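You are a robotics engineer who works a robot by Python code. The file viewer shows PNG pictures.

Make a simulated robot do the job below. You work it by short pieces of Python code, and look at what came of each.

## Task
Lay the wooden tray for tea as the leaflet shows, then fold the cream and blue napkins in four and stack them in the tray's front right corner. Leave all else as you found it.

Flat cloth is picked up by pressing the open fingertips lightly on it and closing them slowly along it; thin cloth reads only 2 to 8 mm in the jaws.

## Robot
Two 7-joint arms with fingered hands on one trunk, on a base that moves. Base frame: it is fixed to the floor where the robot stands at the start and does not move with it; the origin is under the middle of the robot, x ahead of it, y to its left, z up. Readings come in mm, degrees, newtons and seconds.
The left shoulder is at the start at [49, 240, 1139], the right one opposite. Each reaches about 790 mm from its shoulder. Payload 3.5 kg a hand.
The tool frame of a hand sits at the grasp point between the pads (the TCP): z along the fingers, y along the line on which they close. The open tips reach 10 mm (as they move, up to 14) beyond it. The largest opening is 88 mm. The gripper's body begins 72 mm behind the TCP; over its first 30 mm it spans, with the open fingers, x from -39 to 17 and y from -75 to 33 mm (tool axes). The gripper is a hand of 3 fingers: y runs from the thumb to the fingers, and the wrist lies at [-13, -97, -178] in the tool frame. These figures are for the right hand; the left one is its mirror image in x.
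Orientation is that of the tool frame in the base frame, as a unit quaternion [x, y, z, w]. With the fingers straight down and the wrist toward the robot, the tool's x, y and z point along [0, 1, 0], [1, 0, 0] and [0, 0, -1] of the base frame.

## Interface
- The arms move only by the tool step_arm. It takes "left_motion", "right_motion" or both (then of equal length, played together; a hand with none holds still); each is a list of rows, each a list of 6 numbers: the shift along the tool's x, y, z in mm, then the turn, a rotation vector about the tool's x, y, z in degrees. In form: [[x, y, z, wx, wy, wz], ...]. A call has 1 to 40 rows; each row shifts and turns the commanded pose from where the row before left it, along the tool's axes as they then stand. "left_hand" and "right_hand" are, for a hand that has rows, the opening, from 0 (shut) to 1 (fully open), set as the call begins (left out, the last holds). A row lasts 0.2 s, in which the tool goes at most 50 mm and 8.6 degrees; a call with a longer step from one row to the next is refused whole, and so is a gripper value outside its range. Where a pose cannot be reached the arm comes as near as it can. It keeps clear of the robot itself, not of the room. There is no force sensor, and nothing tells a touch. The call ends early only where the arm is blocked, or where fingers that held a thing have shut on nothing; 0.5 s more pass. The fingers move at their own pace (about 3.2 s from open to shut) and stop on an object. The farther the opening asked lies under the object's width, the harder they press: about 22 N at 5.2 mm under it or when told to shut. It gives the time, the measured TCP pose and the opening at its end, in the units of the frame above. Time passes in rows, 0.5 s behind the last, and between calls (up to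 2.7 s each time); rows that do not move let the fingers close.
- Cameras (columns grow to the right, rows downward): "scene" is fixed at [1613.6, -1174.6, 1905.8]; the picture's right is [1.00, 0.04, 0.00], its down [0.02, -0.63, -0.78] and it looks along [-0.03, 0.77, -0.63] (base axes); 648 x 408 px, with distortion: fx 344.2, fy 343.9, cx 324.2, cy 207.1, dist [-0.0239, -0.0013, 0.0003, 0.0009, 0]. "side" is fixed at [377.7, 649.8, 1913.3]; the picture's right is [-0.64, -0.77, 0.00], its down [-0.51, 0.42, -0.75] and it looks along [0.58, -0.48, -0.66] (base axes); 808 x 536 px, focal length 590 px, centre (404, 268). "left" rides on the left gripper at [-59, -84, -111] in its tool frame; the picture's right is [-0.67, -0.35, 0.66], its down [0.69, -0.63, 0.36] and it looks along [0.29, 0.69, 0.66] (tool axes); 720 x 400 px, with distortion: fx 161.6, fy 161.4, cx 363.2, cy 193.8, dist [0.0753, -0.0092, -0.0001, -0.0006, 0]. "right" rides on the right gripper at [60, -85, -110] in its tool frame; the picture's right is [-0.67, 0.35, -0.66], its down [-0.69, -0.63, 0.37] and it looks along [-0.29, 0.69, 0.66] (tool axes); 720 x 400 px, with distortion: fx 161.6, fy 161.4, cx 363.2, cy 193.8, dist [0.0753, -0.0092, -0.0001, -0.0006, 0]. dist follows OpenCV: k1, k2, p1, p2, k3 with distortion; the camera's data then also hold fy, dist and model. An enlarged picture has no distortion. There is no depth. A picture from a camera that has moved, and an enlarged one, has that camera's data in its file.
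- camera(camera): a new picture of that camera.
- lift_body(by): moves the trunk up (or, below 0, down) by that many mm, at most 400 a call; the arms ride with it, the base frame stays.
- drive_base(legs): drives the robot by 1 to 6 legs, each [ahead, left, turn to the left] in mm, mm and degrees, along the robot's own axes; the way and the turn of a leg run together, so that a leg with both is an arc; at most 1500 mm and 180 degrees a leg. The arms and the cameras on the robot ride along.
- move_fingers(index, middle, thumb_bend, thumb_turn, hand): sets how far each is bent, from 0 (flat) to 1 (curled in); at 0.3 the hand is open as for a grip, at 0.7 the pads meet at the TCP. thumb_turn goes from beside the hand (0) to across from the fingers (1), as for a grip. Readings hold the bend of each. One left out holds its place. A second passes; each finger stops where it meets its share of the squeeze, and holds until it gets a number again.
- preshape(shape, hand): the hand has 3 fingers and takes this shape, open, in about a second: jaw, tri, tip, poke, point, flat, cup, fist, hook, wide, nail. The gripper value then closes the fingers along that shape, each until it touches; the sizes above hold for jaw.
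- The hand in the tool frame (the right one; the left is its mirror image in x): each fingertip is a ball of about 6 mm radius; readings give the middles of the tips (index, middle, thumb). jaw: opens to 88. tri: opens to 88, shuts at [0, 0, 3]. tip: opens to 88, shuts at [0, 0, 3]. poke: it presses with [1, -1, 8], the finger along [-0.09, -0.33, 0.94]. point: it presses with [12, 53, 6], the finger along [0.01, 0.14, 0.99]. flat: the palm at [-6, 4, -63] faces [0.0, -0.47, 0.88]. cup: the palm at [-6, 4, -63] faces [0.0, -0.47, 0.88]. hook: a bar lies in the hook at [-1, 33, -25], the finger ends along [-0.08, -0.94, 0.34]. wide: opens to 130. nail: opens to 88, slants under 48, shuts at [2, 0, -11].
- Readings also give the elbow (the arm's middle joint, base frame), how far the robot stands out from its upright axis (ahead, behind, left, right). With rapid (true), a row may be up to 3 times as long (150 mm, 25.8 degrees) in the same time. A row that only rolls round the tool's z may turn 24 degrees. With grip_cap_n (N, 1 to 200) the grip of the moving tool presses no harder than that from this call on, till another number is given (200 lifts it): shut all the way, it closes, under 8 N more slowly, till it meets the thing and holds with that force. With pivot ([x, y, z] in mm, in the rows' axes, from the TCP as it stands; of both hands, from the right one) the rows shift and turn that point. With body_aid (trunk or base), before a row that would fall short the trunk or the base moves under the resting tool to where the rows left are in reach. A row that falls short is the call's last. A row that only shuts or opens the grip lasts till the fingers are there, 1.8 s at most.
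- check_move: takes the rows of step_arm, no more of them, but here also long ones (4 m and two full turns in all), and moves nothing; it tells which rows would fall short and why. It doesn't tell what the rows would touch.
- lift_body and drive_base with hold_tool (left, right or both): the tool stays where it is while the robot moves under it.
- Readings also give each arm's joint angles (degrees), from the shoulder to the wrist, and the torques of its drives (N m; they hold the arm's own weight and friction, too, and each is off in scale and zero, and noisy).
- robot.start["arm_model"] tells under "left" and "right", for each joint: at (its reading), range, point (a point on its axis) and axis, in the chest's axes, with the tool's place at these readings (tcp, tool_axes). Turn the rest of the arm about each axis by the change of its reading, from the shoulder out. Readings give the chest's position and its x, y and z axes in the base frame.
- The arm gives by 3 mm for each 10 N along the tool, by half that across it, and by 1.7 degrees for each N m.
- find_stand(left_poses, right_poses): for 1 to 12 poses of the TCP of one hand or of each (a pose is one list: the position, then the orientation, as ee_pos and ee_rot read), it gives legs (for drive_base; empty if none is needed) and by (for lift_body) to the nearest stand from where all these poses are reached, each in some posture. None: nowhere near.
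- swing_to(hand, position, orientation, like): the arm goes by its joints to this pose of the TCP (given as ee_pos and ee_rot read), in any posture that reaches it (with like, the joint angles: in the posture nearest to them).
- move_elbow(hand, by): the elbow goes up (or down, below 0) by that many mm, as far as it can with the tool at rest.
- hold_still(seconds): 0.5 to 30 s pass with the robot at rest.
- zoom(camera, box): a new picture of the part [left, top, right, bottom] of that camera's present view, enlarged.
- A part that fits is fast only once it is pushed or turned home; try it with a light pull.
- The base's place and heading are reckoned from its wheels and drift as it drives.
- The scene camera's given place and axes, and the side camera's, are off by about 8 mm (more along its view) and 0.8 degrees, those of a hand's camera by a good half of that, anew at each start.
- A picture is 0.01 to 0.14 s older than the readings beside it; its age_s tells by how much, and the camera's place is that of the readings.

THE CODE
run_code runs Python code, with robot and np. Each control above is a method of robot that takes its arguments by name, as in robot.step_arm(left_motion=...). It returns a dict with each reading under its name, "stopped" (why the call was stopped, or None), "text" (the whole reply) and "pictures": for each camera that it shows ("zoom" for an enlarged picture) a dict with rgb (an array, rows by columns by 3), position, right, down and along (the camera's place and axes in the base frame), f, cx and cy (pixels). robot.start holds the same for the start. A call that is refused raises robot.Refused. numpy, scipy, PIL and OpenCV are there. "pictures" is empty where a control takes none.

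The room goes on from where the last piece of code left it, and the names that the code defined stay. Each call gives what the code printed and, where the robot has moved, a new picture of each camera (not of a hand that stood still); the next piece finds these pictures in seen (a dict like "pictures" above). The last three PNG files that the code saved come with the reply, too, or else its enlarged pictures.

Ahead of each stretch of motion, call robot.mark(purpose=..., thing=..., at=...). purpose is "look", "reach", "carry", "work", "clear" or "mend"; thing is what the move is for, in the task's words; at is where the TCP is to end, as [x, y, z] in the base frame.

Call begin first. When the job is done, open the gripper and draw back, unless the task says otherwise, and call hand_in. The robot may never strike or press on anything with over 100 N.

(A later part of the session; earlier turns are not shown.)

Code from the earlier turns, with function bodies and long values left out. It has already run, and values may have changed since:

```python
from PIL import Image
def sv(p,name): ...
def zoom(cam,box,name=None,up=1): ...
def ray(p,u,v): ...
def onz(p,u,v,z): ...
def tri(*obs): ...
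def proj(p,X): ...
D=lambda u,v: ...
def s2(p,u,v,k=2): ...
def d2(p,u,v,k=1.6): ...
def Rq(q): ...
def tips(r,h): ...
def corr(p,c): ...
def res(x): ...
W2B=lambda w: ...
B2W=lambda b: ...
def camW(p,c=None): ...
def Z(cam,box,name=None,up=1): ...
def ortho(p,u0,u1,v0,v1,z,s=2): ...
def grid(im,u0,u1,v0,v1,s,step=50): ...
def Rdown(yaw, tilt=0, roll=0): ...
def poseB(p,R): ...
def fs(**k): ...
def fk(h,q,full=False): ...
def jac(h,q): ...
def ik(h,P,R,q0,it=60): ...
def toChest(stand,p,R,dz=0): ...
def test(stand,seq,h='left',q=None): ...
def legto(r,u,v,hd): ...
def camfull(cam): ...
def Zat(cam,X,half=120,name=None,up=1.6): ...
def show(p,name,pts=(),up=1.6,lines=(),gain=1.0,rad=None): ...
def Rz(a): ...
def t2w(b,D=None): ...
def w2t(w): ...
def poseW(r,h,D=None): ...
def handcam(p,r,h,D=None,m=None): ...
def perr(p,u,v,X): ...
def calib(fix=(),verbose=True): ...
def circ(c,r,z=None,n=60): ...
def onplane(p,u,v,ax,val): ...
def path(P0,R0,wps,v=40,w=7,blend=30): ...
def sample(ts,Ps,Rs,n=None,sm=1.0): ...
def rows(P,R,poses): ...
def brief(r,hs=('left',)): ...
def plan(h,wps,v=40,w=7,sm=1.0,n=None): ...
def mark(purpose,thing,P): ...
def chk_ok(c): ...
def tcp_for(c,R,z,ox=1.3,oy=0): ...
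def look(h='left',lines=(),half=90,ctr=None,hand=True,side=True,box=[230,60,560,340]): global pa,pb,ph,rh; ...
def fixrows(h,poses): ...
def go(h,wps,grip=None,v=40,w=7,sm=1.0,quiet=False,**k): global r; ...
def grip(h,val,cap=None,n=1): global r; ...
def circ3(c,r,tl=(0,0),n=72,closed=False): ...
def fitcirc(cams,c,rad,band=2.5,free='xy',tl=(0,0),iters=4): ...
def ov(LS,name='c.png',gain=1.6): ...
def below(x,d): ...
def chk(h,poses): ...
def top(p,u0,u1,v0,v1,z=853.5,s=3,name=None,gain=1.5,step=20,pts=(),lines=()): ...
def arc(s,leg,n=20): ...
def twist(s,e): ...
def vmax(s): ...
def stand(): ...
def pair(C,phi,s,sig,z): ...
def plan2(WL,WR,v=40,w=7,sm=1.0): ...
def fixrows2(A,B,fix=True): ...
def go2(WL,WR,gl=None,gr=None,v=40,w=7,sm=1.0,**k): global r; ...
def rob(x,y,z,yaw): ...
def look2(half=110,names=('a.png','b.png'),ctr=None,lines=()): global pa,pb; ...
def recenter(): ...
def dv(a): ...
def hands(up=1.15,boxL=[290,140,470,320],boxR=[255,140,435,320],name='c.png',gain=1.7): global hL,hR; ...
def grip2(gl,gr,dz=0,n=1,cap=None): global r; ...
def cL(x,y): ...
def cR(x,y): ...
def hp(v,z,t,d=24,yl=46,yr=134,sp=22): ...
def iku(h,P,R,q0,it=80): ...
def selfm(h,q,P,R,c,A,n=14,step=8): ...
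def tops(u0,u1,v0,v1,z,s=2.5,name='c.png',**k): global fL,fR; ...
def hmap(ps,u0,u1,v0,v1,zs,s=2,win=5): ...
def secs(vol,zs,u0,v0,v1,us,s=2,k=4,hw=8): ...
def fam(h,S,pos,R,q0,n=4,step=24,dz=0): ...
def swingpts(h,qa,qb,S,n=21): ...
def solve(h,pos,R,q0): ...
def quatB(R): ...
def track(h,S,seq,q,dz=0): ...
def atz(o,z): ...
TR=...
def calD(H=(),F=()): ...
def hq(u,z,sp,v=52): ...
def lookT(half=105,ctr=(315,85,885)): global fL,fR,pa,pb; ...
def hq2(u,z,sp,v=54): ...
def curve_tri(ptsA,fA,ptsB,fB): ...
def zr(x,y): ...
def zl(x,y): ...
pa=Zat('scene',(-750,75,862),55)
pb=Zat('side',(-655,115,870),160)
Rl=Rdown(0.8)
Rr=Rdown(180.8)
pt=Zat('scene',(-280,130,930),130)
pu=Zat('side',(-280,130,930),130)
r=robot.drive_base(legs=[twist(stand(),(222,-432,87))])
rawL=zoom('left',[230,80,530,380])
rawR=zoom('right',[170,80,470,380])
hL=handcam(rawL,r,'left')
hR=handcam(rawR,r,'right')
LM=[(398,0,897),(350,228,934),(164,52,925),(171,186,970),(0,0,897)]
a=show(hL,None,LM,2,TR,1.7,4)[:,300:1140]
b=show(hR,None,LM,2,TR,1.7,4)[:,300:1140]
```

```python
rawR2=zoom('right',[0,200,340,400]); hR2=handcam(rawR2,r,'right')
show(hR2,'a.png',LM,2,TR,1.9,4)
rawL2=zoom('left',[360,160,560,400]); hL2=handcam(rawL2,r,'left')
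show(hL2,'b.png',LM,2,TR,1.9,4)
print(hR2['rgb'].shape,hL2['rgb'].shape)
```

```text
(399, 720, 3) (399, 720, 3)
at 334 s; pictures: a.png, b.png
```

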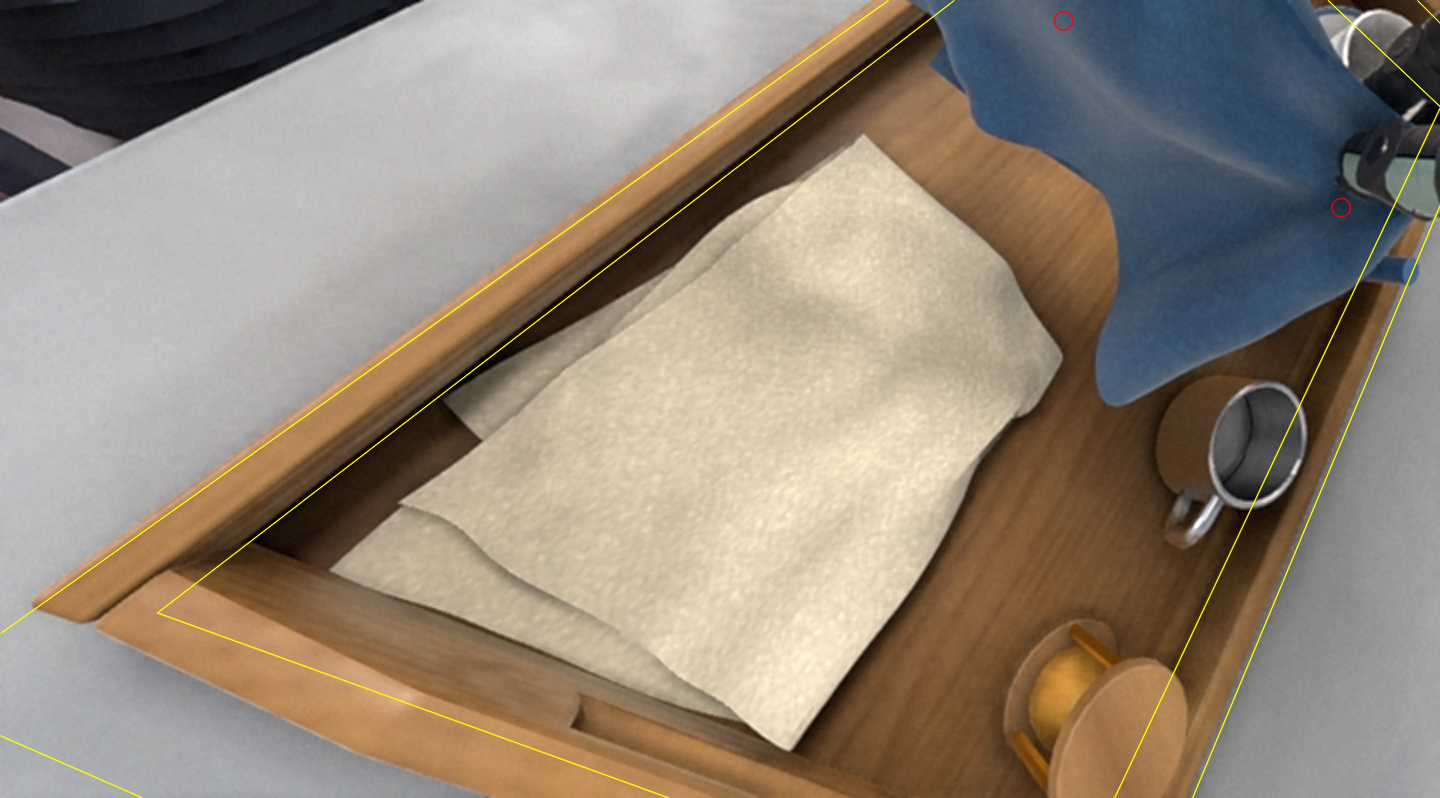

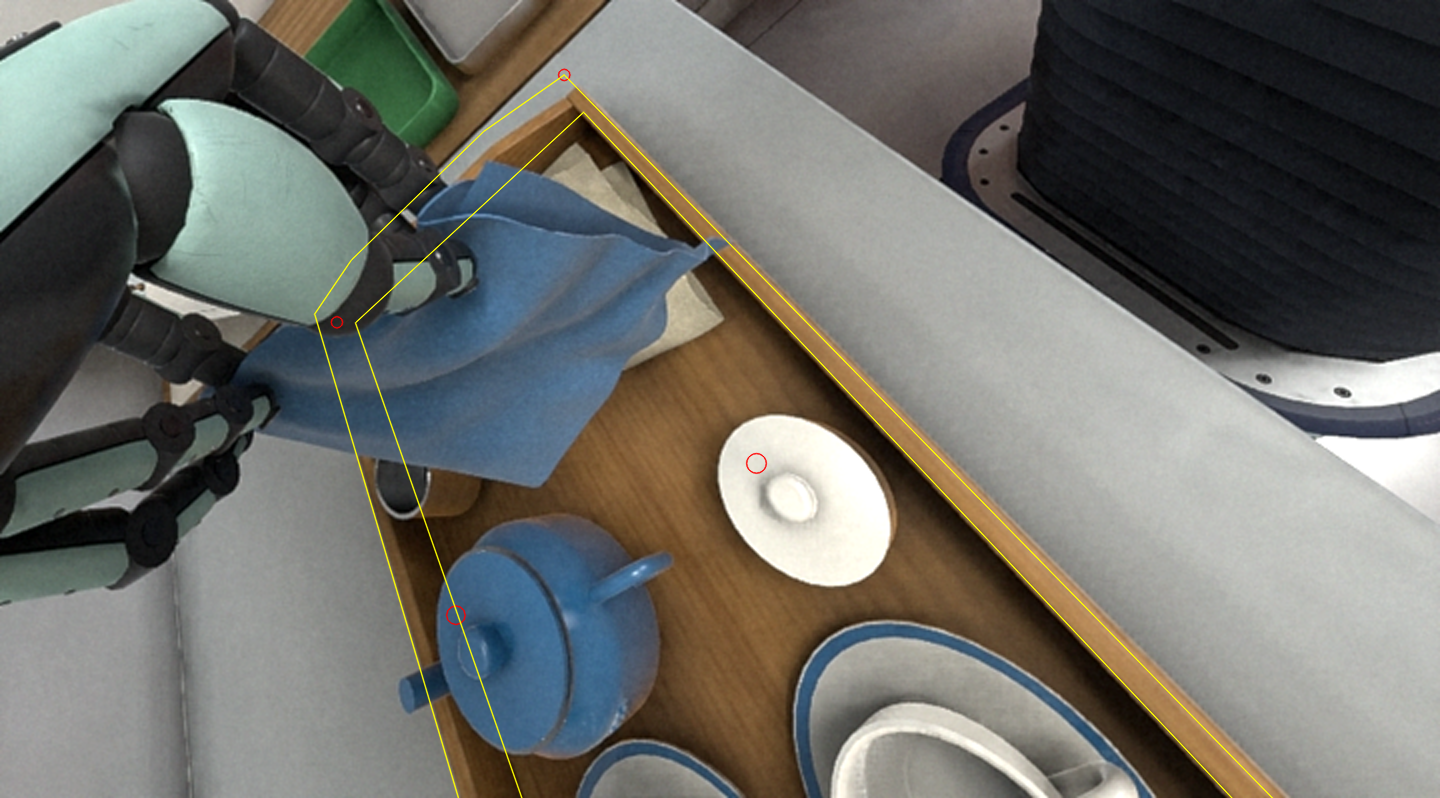

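```python
H=[('right',rawR2,32/2,602/2,(398,0,897),1.5),('right',rawR2,1118/2,755/2,(350,228,934),2.5),
   ('left',rawL2,574/2,89/2,(398,0,897),2),('left',rawL2,790/2,497/2,(164,52,925),1.5),('left',rawL2,473/2,651/2,(171,186,970),2)]
calD(H,[])
hR2=handcam(rawR2,r,'right'); hL2=handcam(rawL2,r,'left')
show(hR2,'a.png',LM,2,TR,1.9,4); show(hL2,'b.png',LM,2,TR,1.9,4)
brief(r,('left','right'))
for n,(x,y) in dict(fl=(863,135),bl=(1062,357),br=(792,750),fr=(400,503),fr2=(332,572),tip=(443,400)).items(): print(n,onz(hR2,x/2,y/2,869).round())
look2(170,ctr=(290,100,1010),names=(None,'c.png'))
print(tri(d2(pb,597,609),s2(hL2,541,486)))
print(tri(d2(pb,919,510),s2(hL2,727,243)))
print(tri(d2(pb,889,553),s2(pa,424,522)), tri(d2(pb,919,510),s2(pa,424,522)), tri(d2(pb,889,553),s2(pa,377,484)))
print(tri(s2(pa,690,350),s2(hR2,1110,404)))
```

```text
H (398, 0, 897) [0.4 0.1 0.1]
H (350, 228, 934) [-1.4  2.4  1.1]
H (398, 0, 897) [ 0.7 -3.2  0.4]
H (164, 52, 925) [0.3 0.7 0.2]
H (171, 186, 970) [-1.   0.3  0.1]
D [ 27.7 -14.9   1.6  -1.2] (np.float64(210.4067375834749), np.float64(-426.06858106886), np.float64(87.33959762531147))
t 332.7 stopped None
 left P [ 234.8   42.6 1116.1] yaw -0.9 z [-0.0, 0.0, -1.0] grip 0.0 q [80, 40, -57, 91, 123, -80, -2] elb [-111.  -79. 1240.] tq [12.3, 3.2, 5.3, 0.7, 0.1, 0.1, 0.0]
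 right P [ 235.   122.9 1116.2] yaw 179.8 z [-0.0, -0.0, -1.0] grip 0.0 q [80, 26, -45, 62, 125, -98, -16] elb [ 495.  -93. 1223.] tq [14.1, 3.6, 4.8, 2.3, 0.4, 0.3, -0.0]
fl [241.  32. 869.]
bl [267. 152. 869.]
br [385. 156. 869.]
fr [371.  28. 869.]
fr2 [386.  30. 869.]
tip [352.  14. 869.]
(array([203.2, 118.1, 982.6]), [1.2, 1.2])
(array([ 223.9,   -2.7, 1008.6]), [0.4, 0.4])
(array([238.8,  10.9, 983.6]), [2.4, 2.4]) (array([245.9,  -1.1, 997.7]), [2.6, 2.6]) (array([217.3,   9.6, 995.1]), [0.9, 0.9])
(array([ 289.8,  134.1, 1018.3]), [0.3, 0.3])
at 334 s; pictures: a.png, b.png, c.png
```

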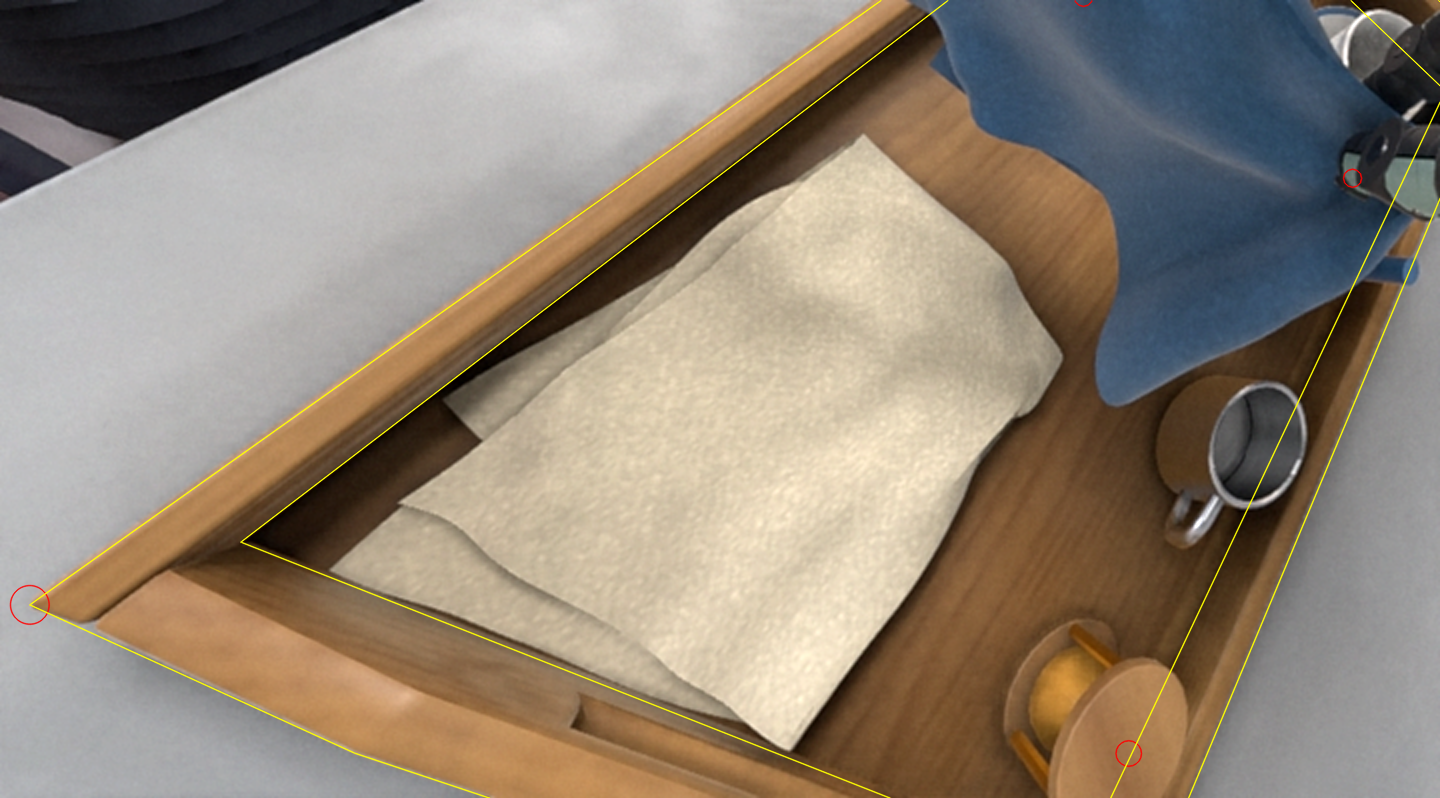

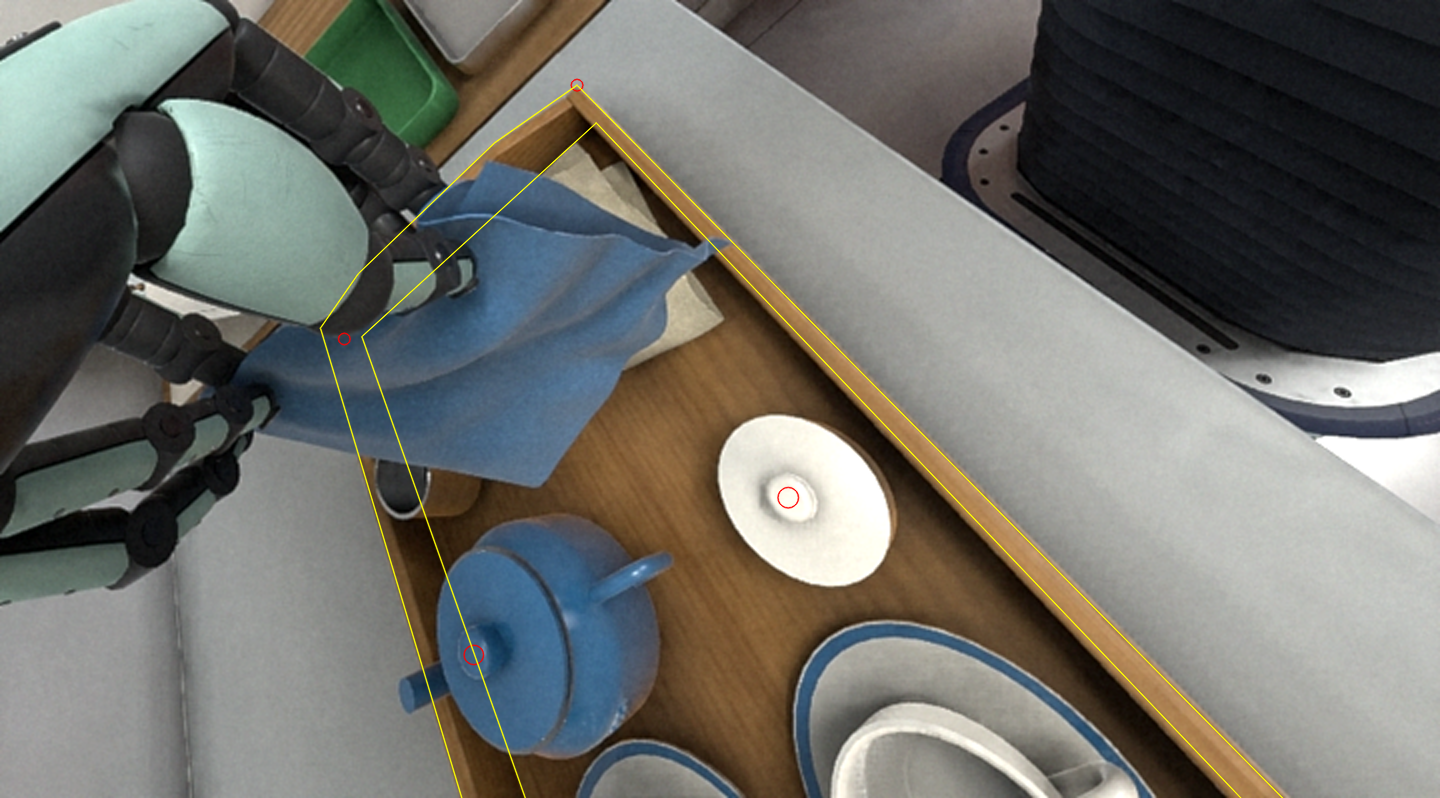

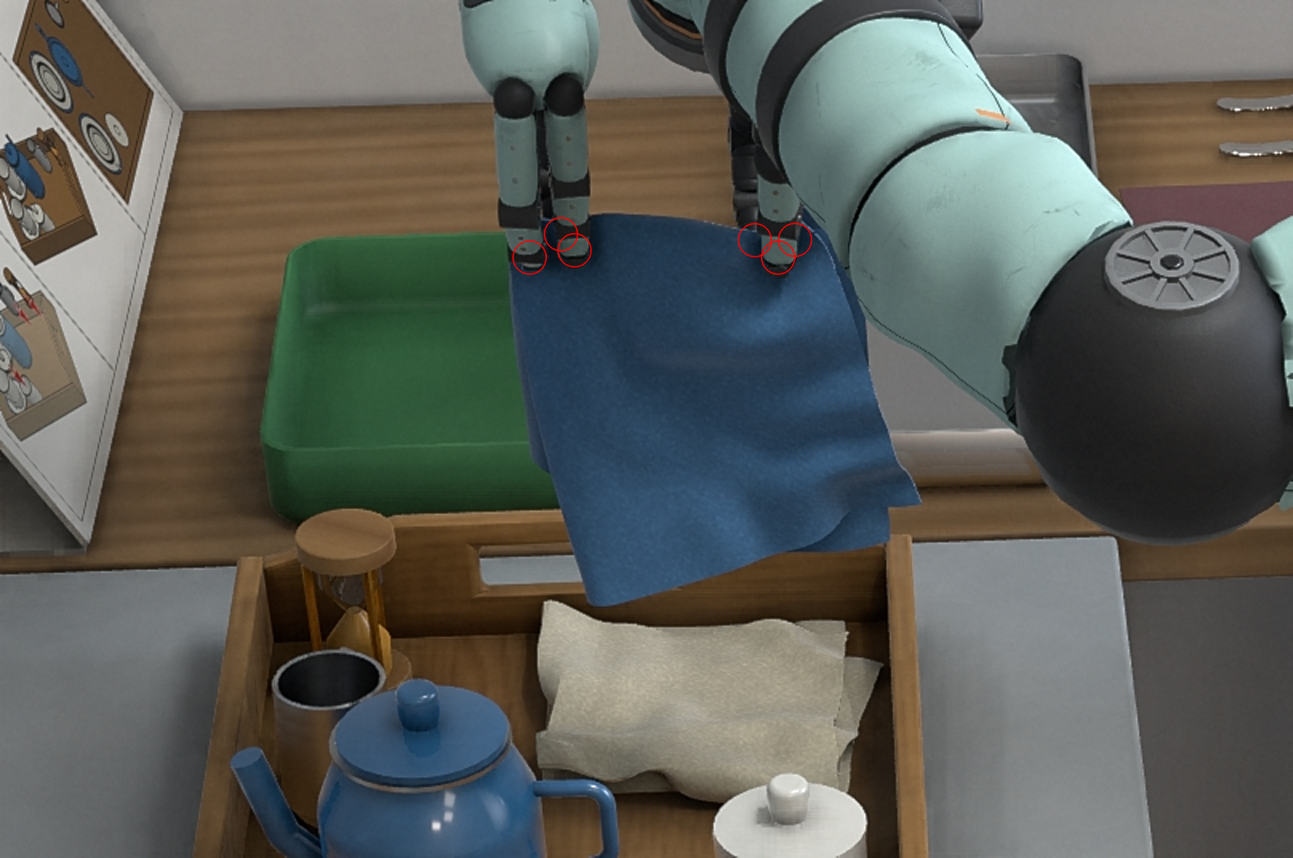

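```python
Rl=Rdown(0); Rr=Rdown(180.3)
def hb(u,z,sp,v=60): return ((u,v,z),Rl,sp),((u,v+80.3,z),Rr,sp)
def pair(L): return [a for a,b in L],[b for a,b in L]
P1=[hb(400,1080,38,58),hb(452,1052,25),hb(452,1016,18),hb(402,1000,20),hb(362,966,18)]
P2=[hb(330,932,14),hb(305,910,12),hb(285,899,10),hb(258,890,8)]
rw=fixrows2(*plan2(*pair(P1+P2),40,7,1.0)); print(len(rw['left']))
print(robot.check_move(left_motion=rw['left'][:40],right_motion=rw['right'][:40])['text'])
print(robot.start['arm_model']['right'][5] if isinstance(robot.start['arm_model']['right'],list) else [ (j['range']) for j in robot.start['arm_model']['right']['joints']] if 'joints' in robot.start['arm_model']['right'] else robot.start['arm_model']['right'].keys())
```

```text
29
every row is in reach
left fingertips at the last pose, as now bent (base frame): [[1705.0, -222.0, 886.0], [1713.0, -209.0, 886.0], [1698.0, -210.0, 886.0]]
right fingertips at the last pose, as now bent (base frame): [[1746.0, -153.0, 886.0], [1754.0, -140.0, 885.0], [1760.0, -156.0, 886.0]]
dict_keys(['at', 'range', 'point', 'axis', 'slides', 'tcp', 'tool_axes'])
at 334 s; pictures: scene, side
```

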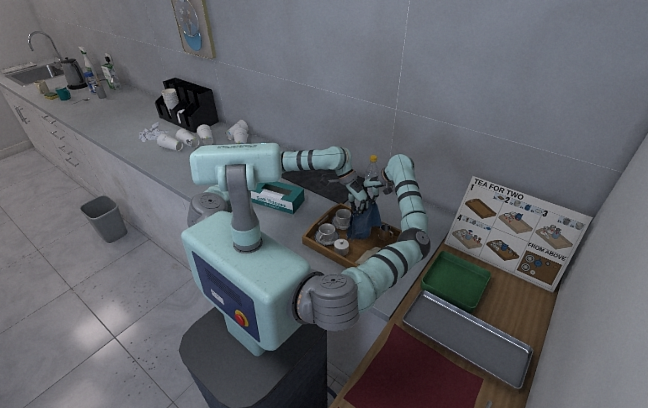

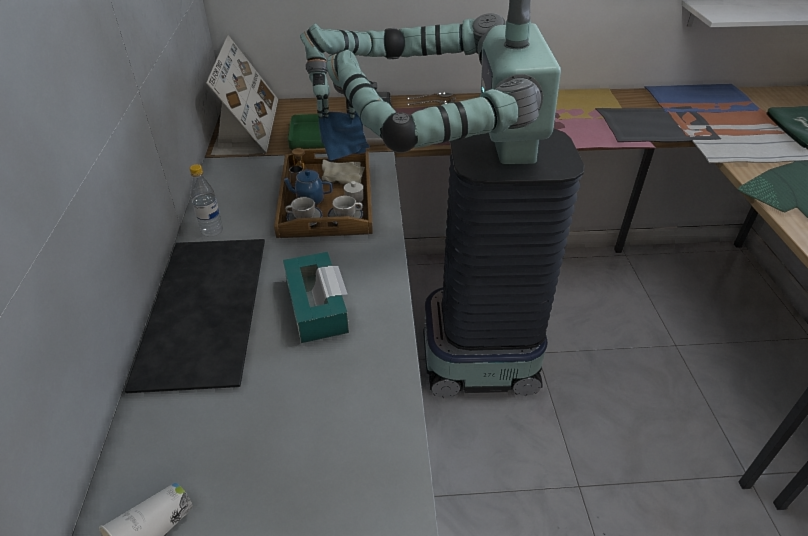

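```python
mark('carry','blue napkin',(362,60,966))
go2(*pair(P1))
look2(130,ctr=(370,95,920))
hands(boxL=[290,100,510,320],boxR=[200,110,440,350])
```

```text
t 338.7 stopped None
 left P [362.4  59.8 965.9] yaw -0.1 z [-0.0, -0.0, -1.0] grip 0.0 q [80, 13, -74, 60, 114, -59, -18] elb [  22.  -79. 1190.] tq [12.7, 2.9, 4.5, 0.8, 0.1, 0.2, 0.0]
 right P [361.9 140.5 966.5] yaw -179.9 z [0.0, 0.0, -1.0] grip 0.0 q [63, 30, -40, 53, 120, -96, -42] elb [ 542. -125. 1146.] tq [13.7, 3.9, 4.1, 3.5, 0.5, 0.3, 0.0]
at 339 s; pictures: scene, right, left, side, a.png, b.png, c.png
```

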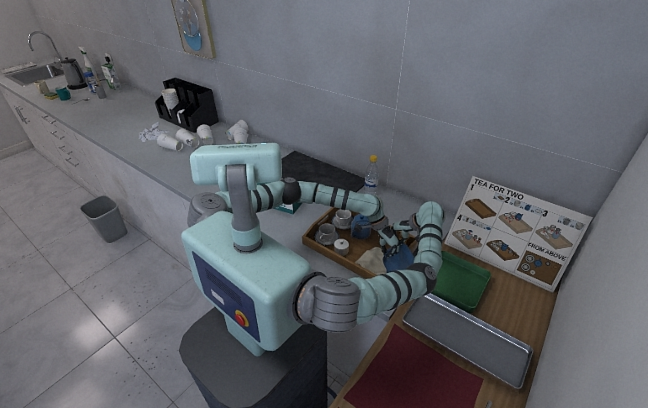

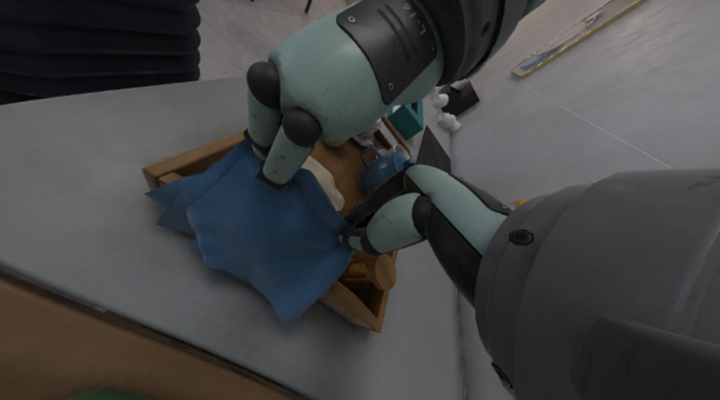

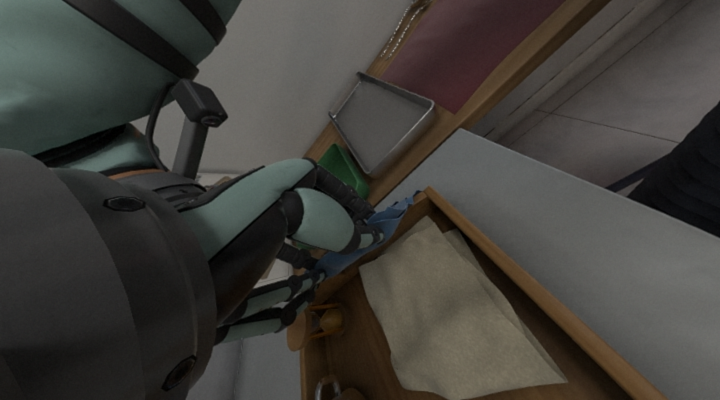

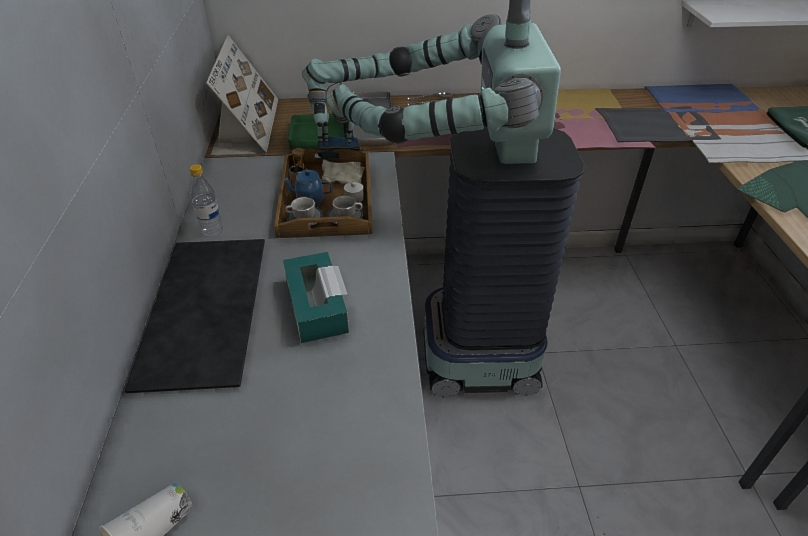

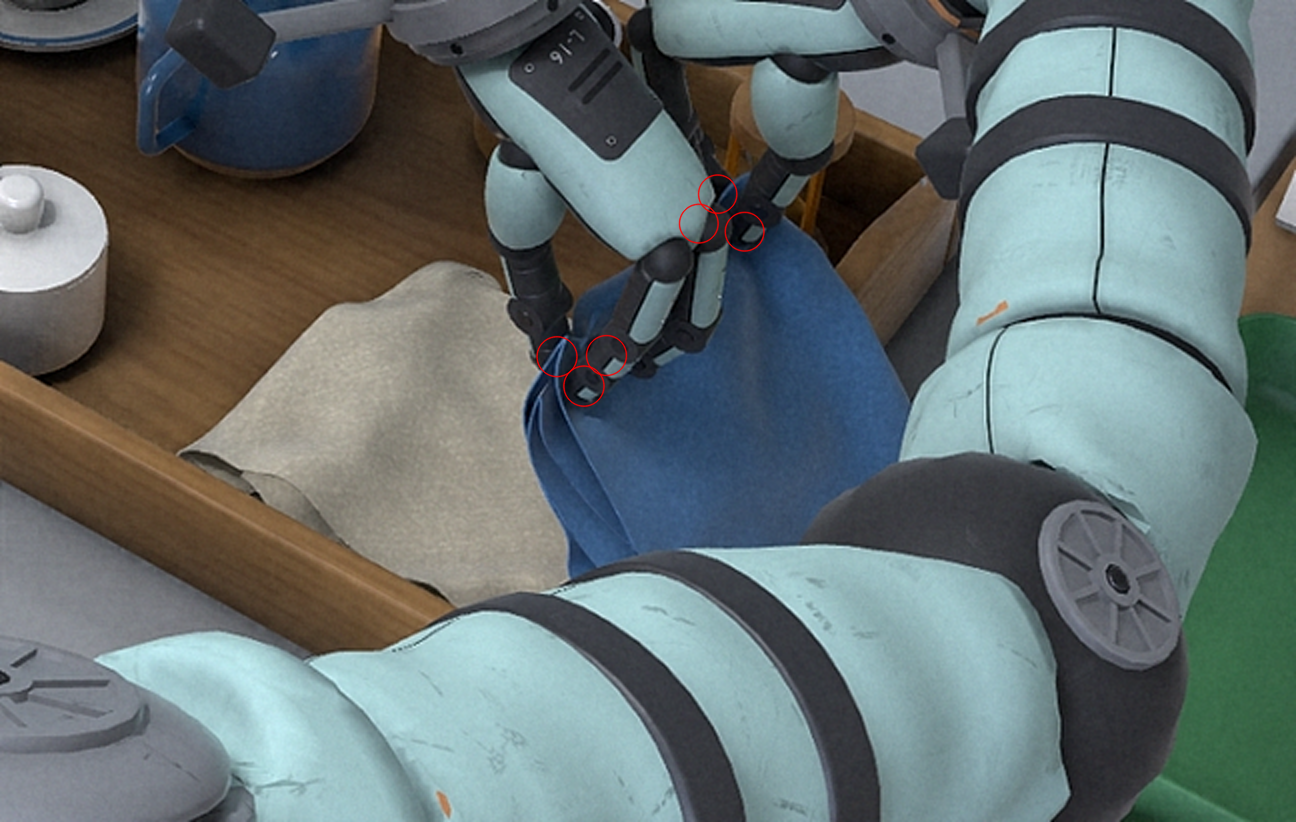

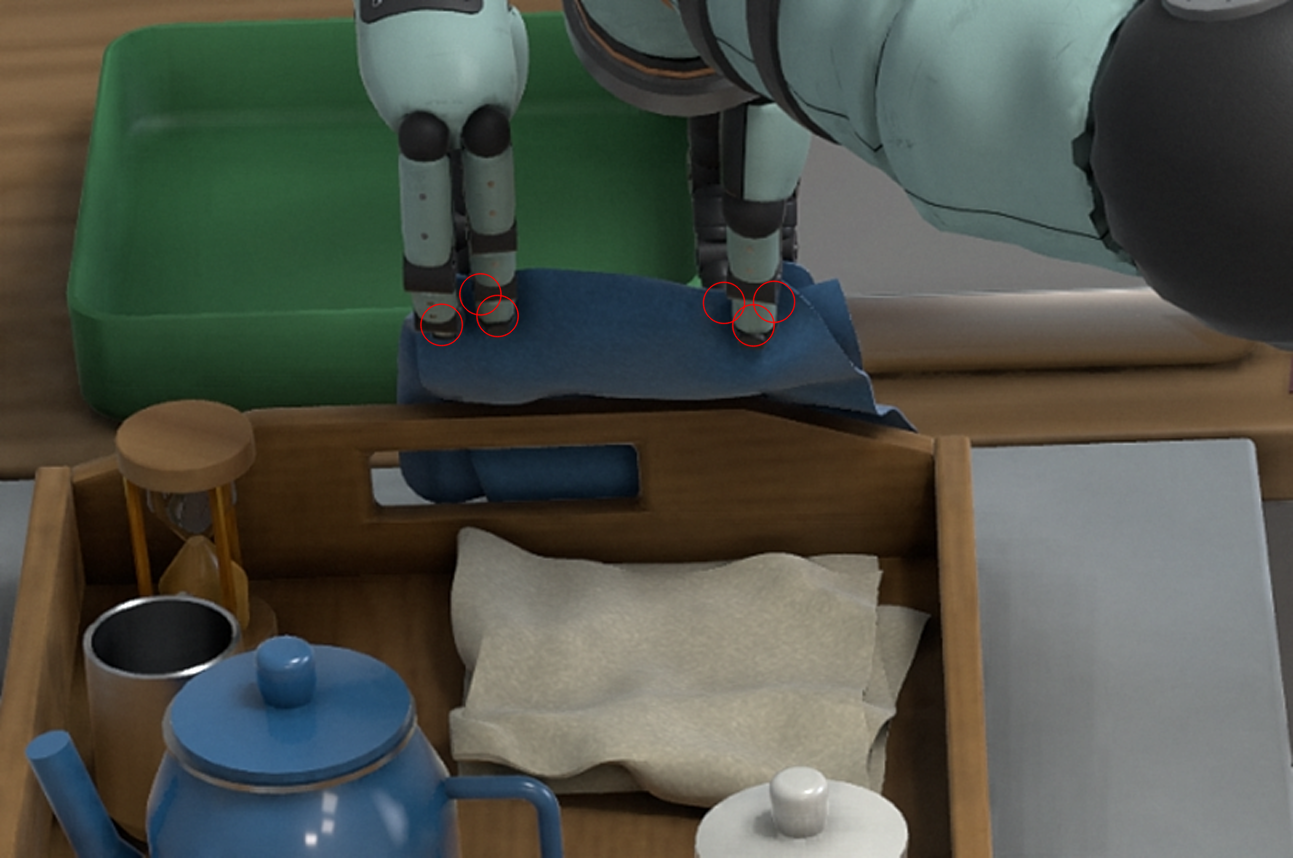

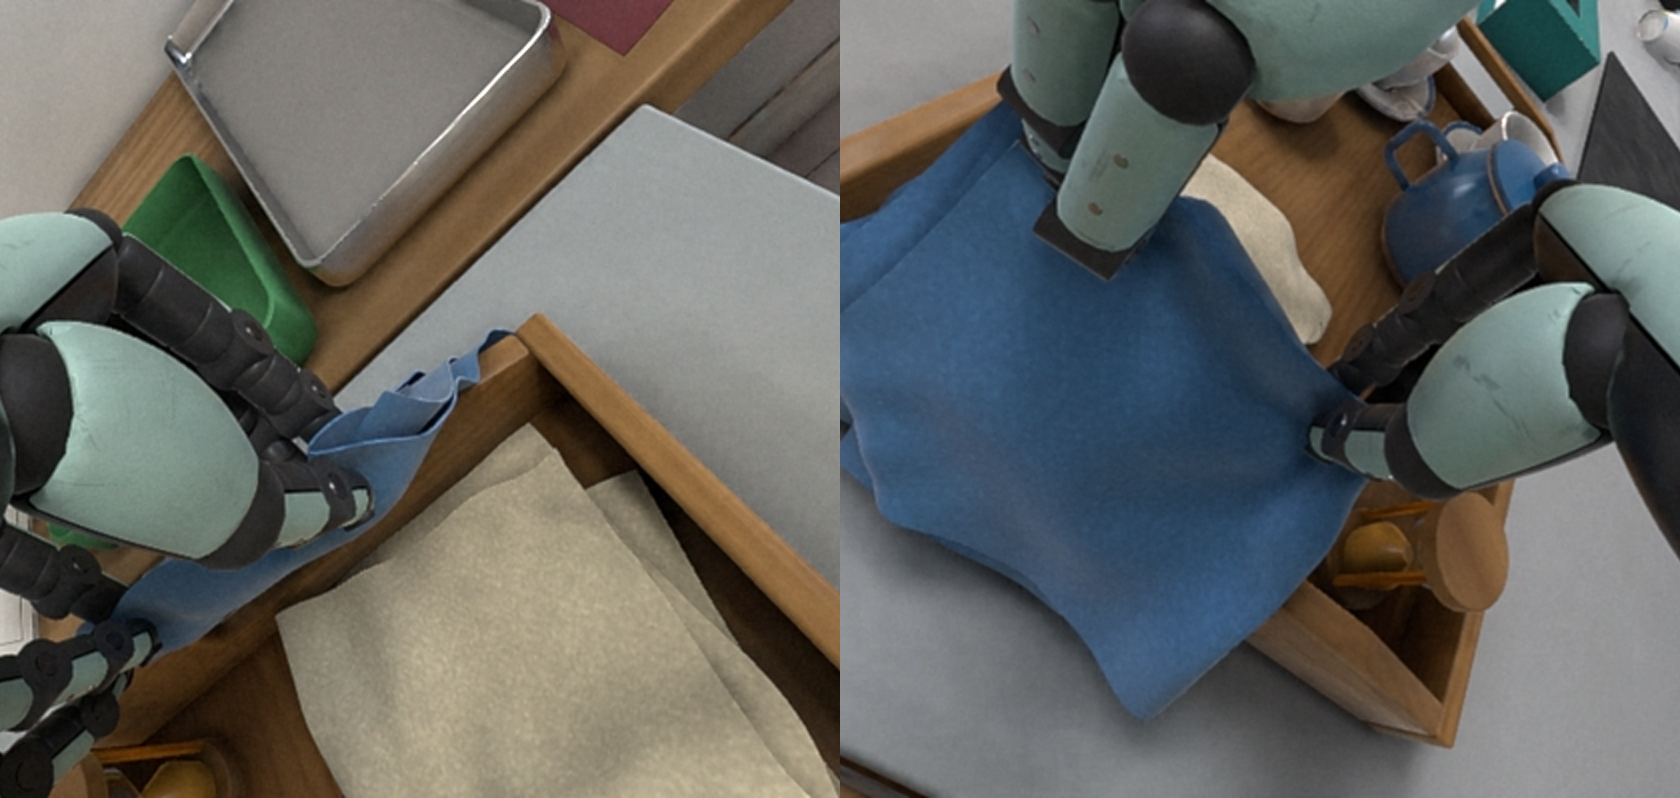

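```python
mark('carry','blue napkin',(288,57,904))
go2(*pair([hb(330,935,14,58),hb(305,914,12,57),hb(288,904,10,57)]))
look2(115,ctr=(335,95,900))
hands(boxL=[290,120,510,340],boxR=[150,130,400,380])
```

```text
t 341.9 stopped None
 left P [287.6  57.2 904.9] yaw -0.1 z [-0.0, -0.0, -1.0] grip 0.0 q [71, 23, -76, 69, 111, -54, -24] elb [ -43.  -85. 1156.] tq [12.6, 2.5, 4.7, 1.3, 0.2, 0.2, 0.0]
 right P [287.9 137.3 904.1] yaw -179.7 z [0.0, 0.0, -1.0] grip 0.0 q [63, 18, -42, 43, 111, -86, -48] elb [ 482. -121. 1123.] tq [13.3, 3.4, 3.3, 3.8, 0.5, 0.2, 0.0]
at 342 s; pictures: scene, right, left, side, a.png, b.png, c.png
```

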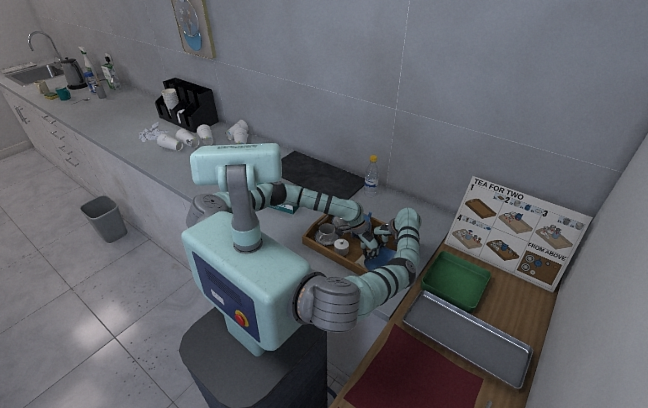

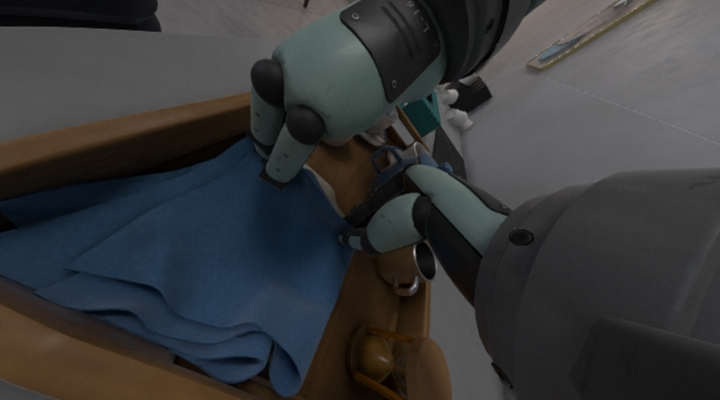

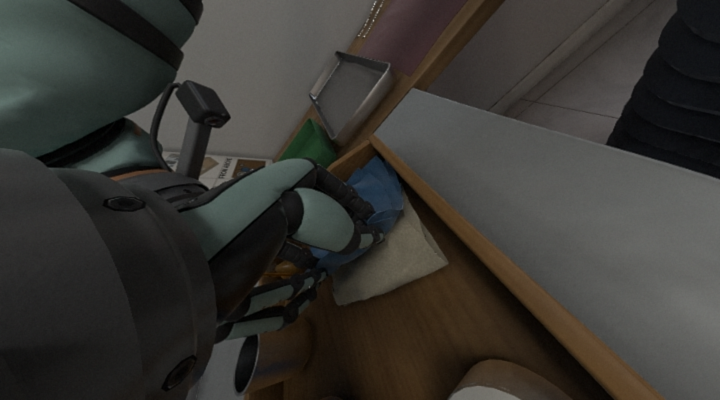

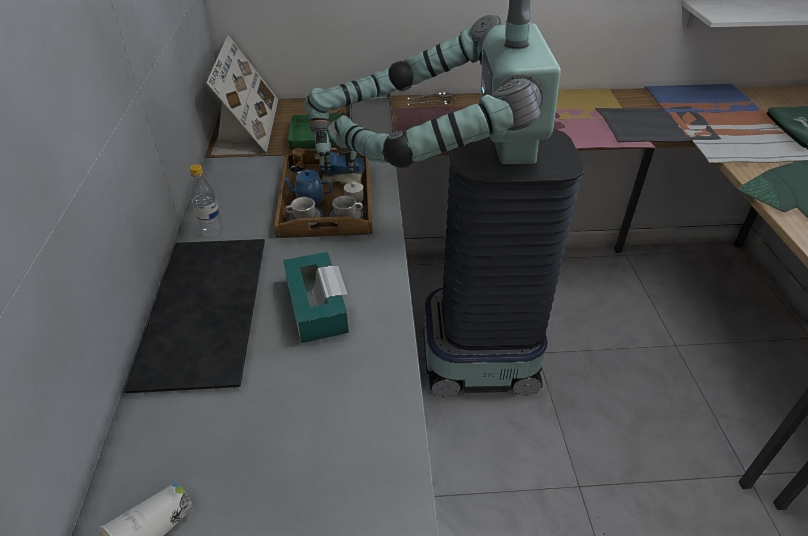

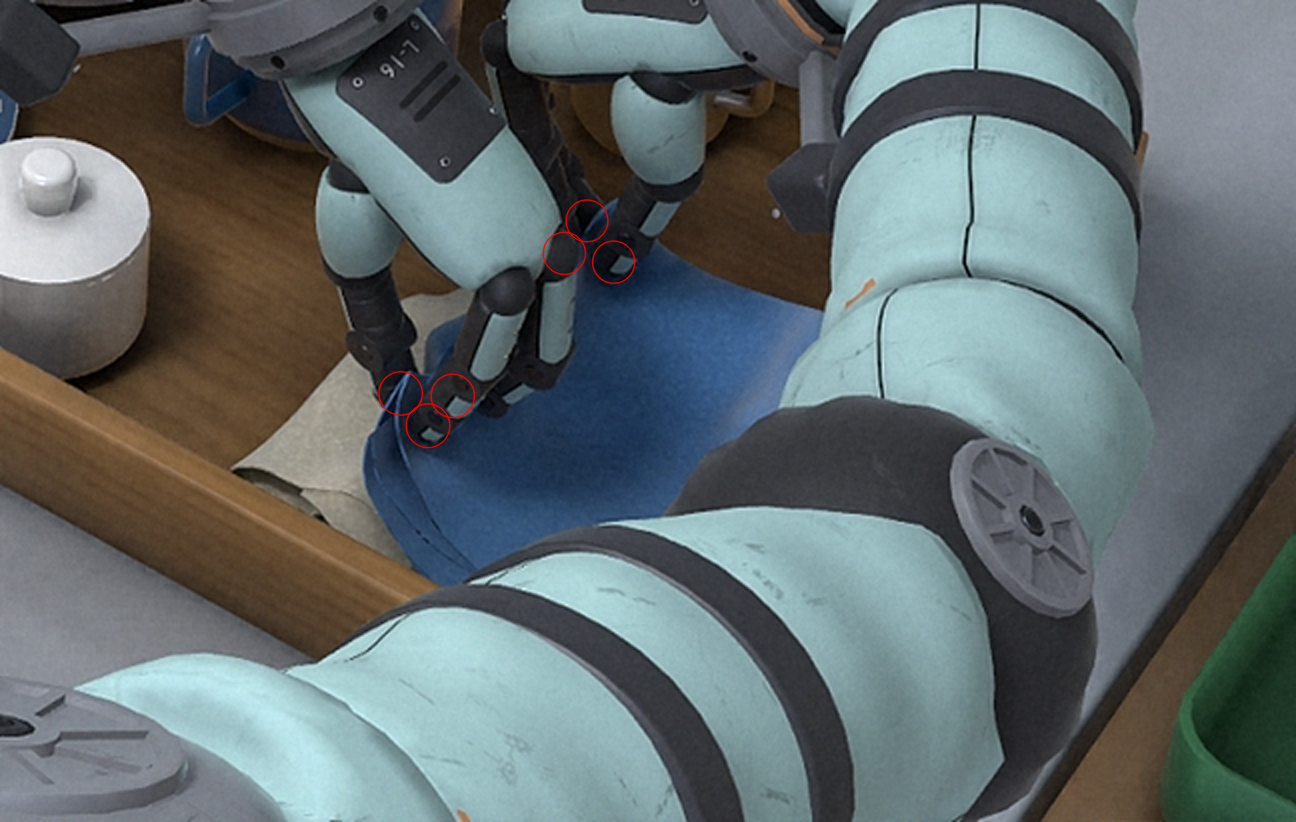

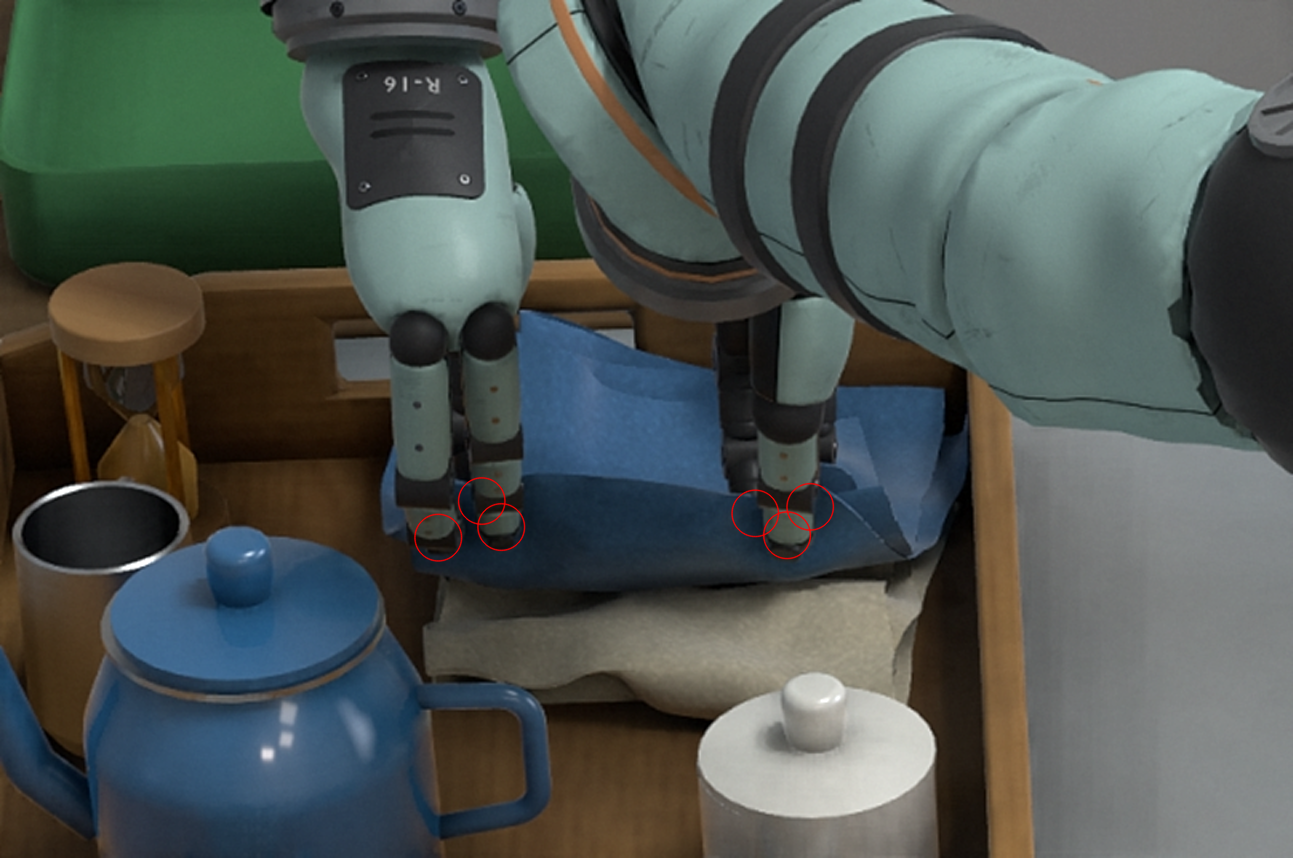

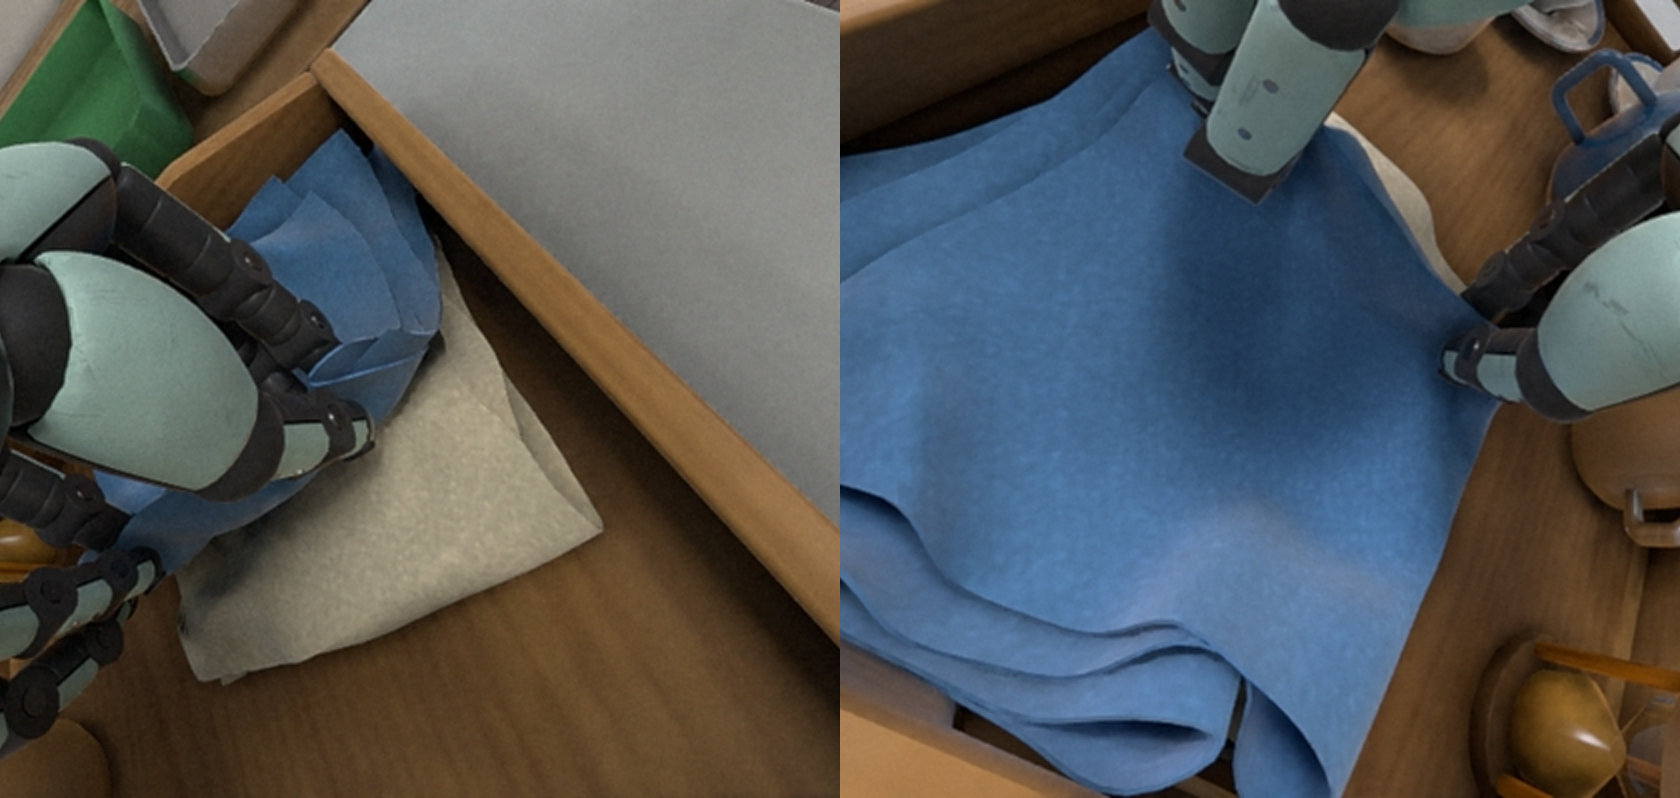

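```python
rawR2=zoom('right',[0,170,340,400]); hR2=handcam(rawR2,r,'right')
show(hR2,'a.png',LM,2,TR,2.0,4)
print('cream fl',onz(*cL(603,532),869).round(),'bl',onz(*cL(198,680),869).round())
print('blue fr',tri(cL(343,128),d2(pb,944,389)))
print('blue top fr',tri(cL(312,188),d2(pb,860,418)))
def onu(p,x,y,u):
    o,d=ray(p,x,y); return o+d*(u-o[0])/d[0]
print(onu(*d2(pb,525,312),388).round(), onu(*d2(pb,715,372),388).round(), onu(*d2(pb,944,389),388).round())
```

```text
cream fl [239.  32. 869.] bl [267. 155. 869.]
blue fr (array([380.1,  16.5, 881.9]), [0.4, 0.4])
blue top fr (array([379.2,  39.6, 874.4]), [0.4, 0.4])
[388. 128. 906.] [388.  78. 885.] [388.  17. 877.]
at 342 s; pictures: a.png
```

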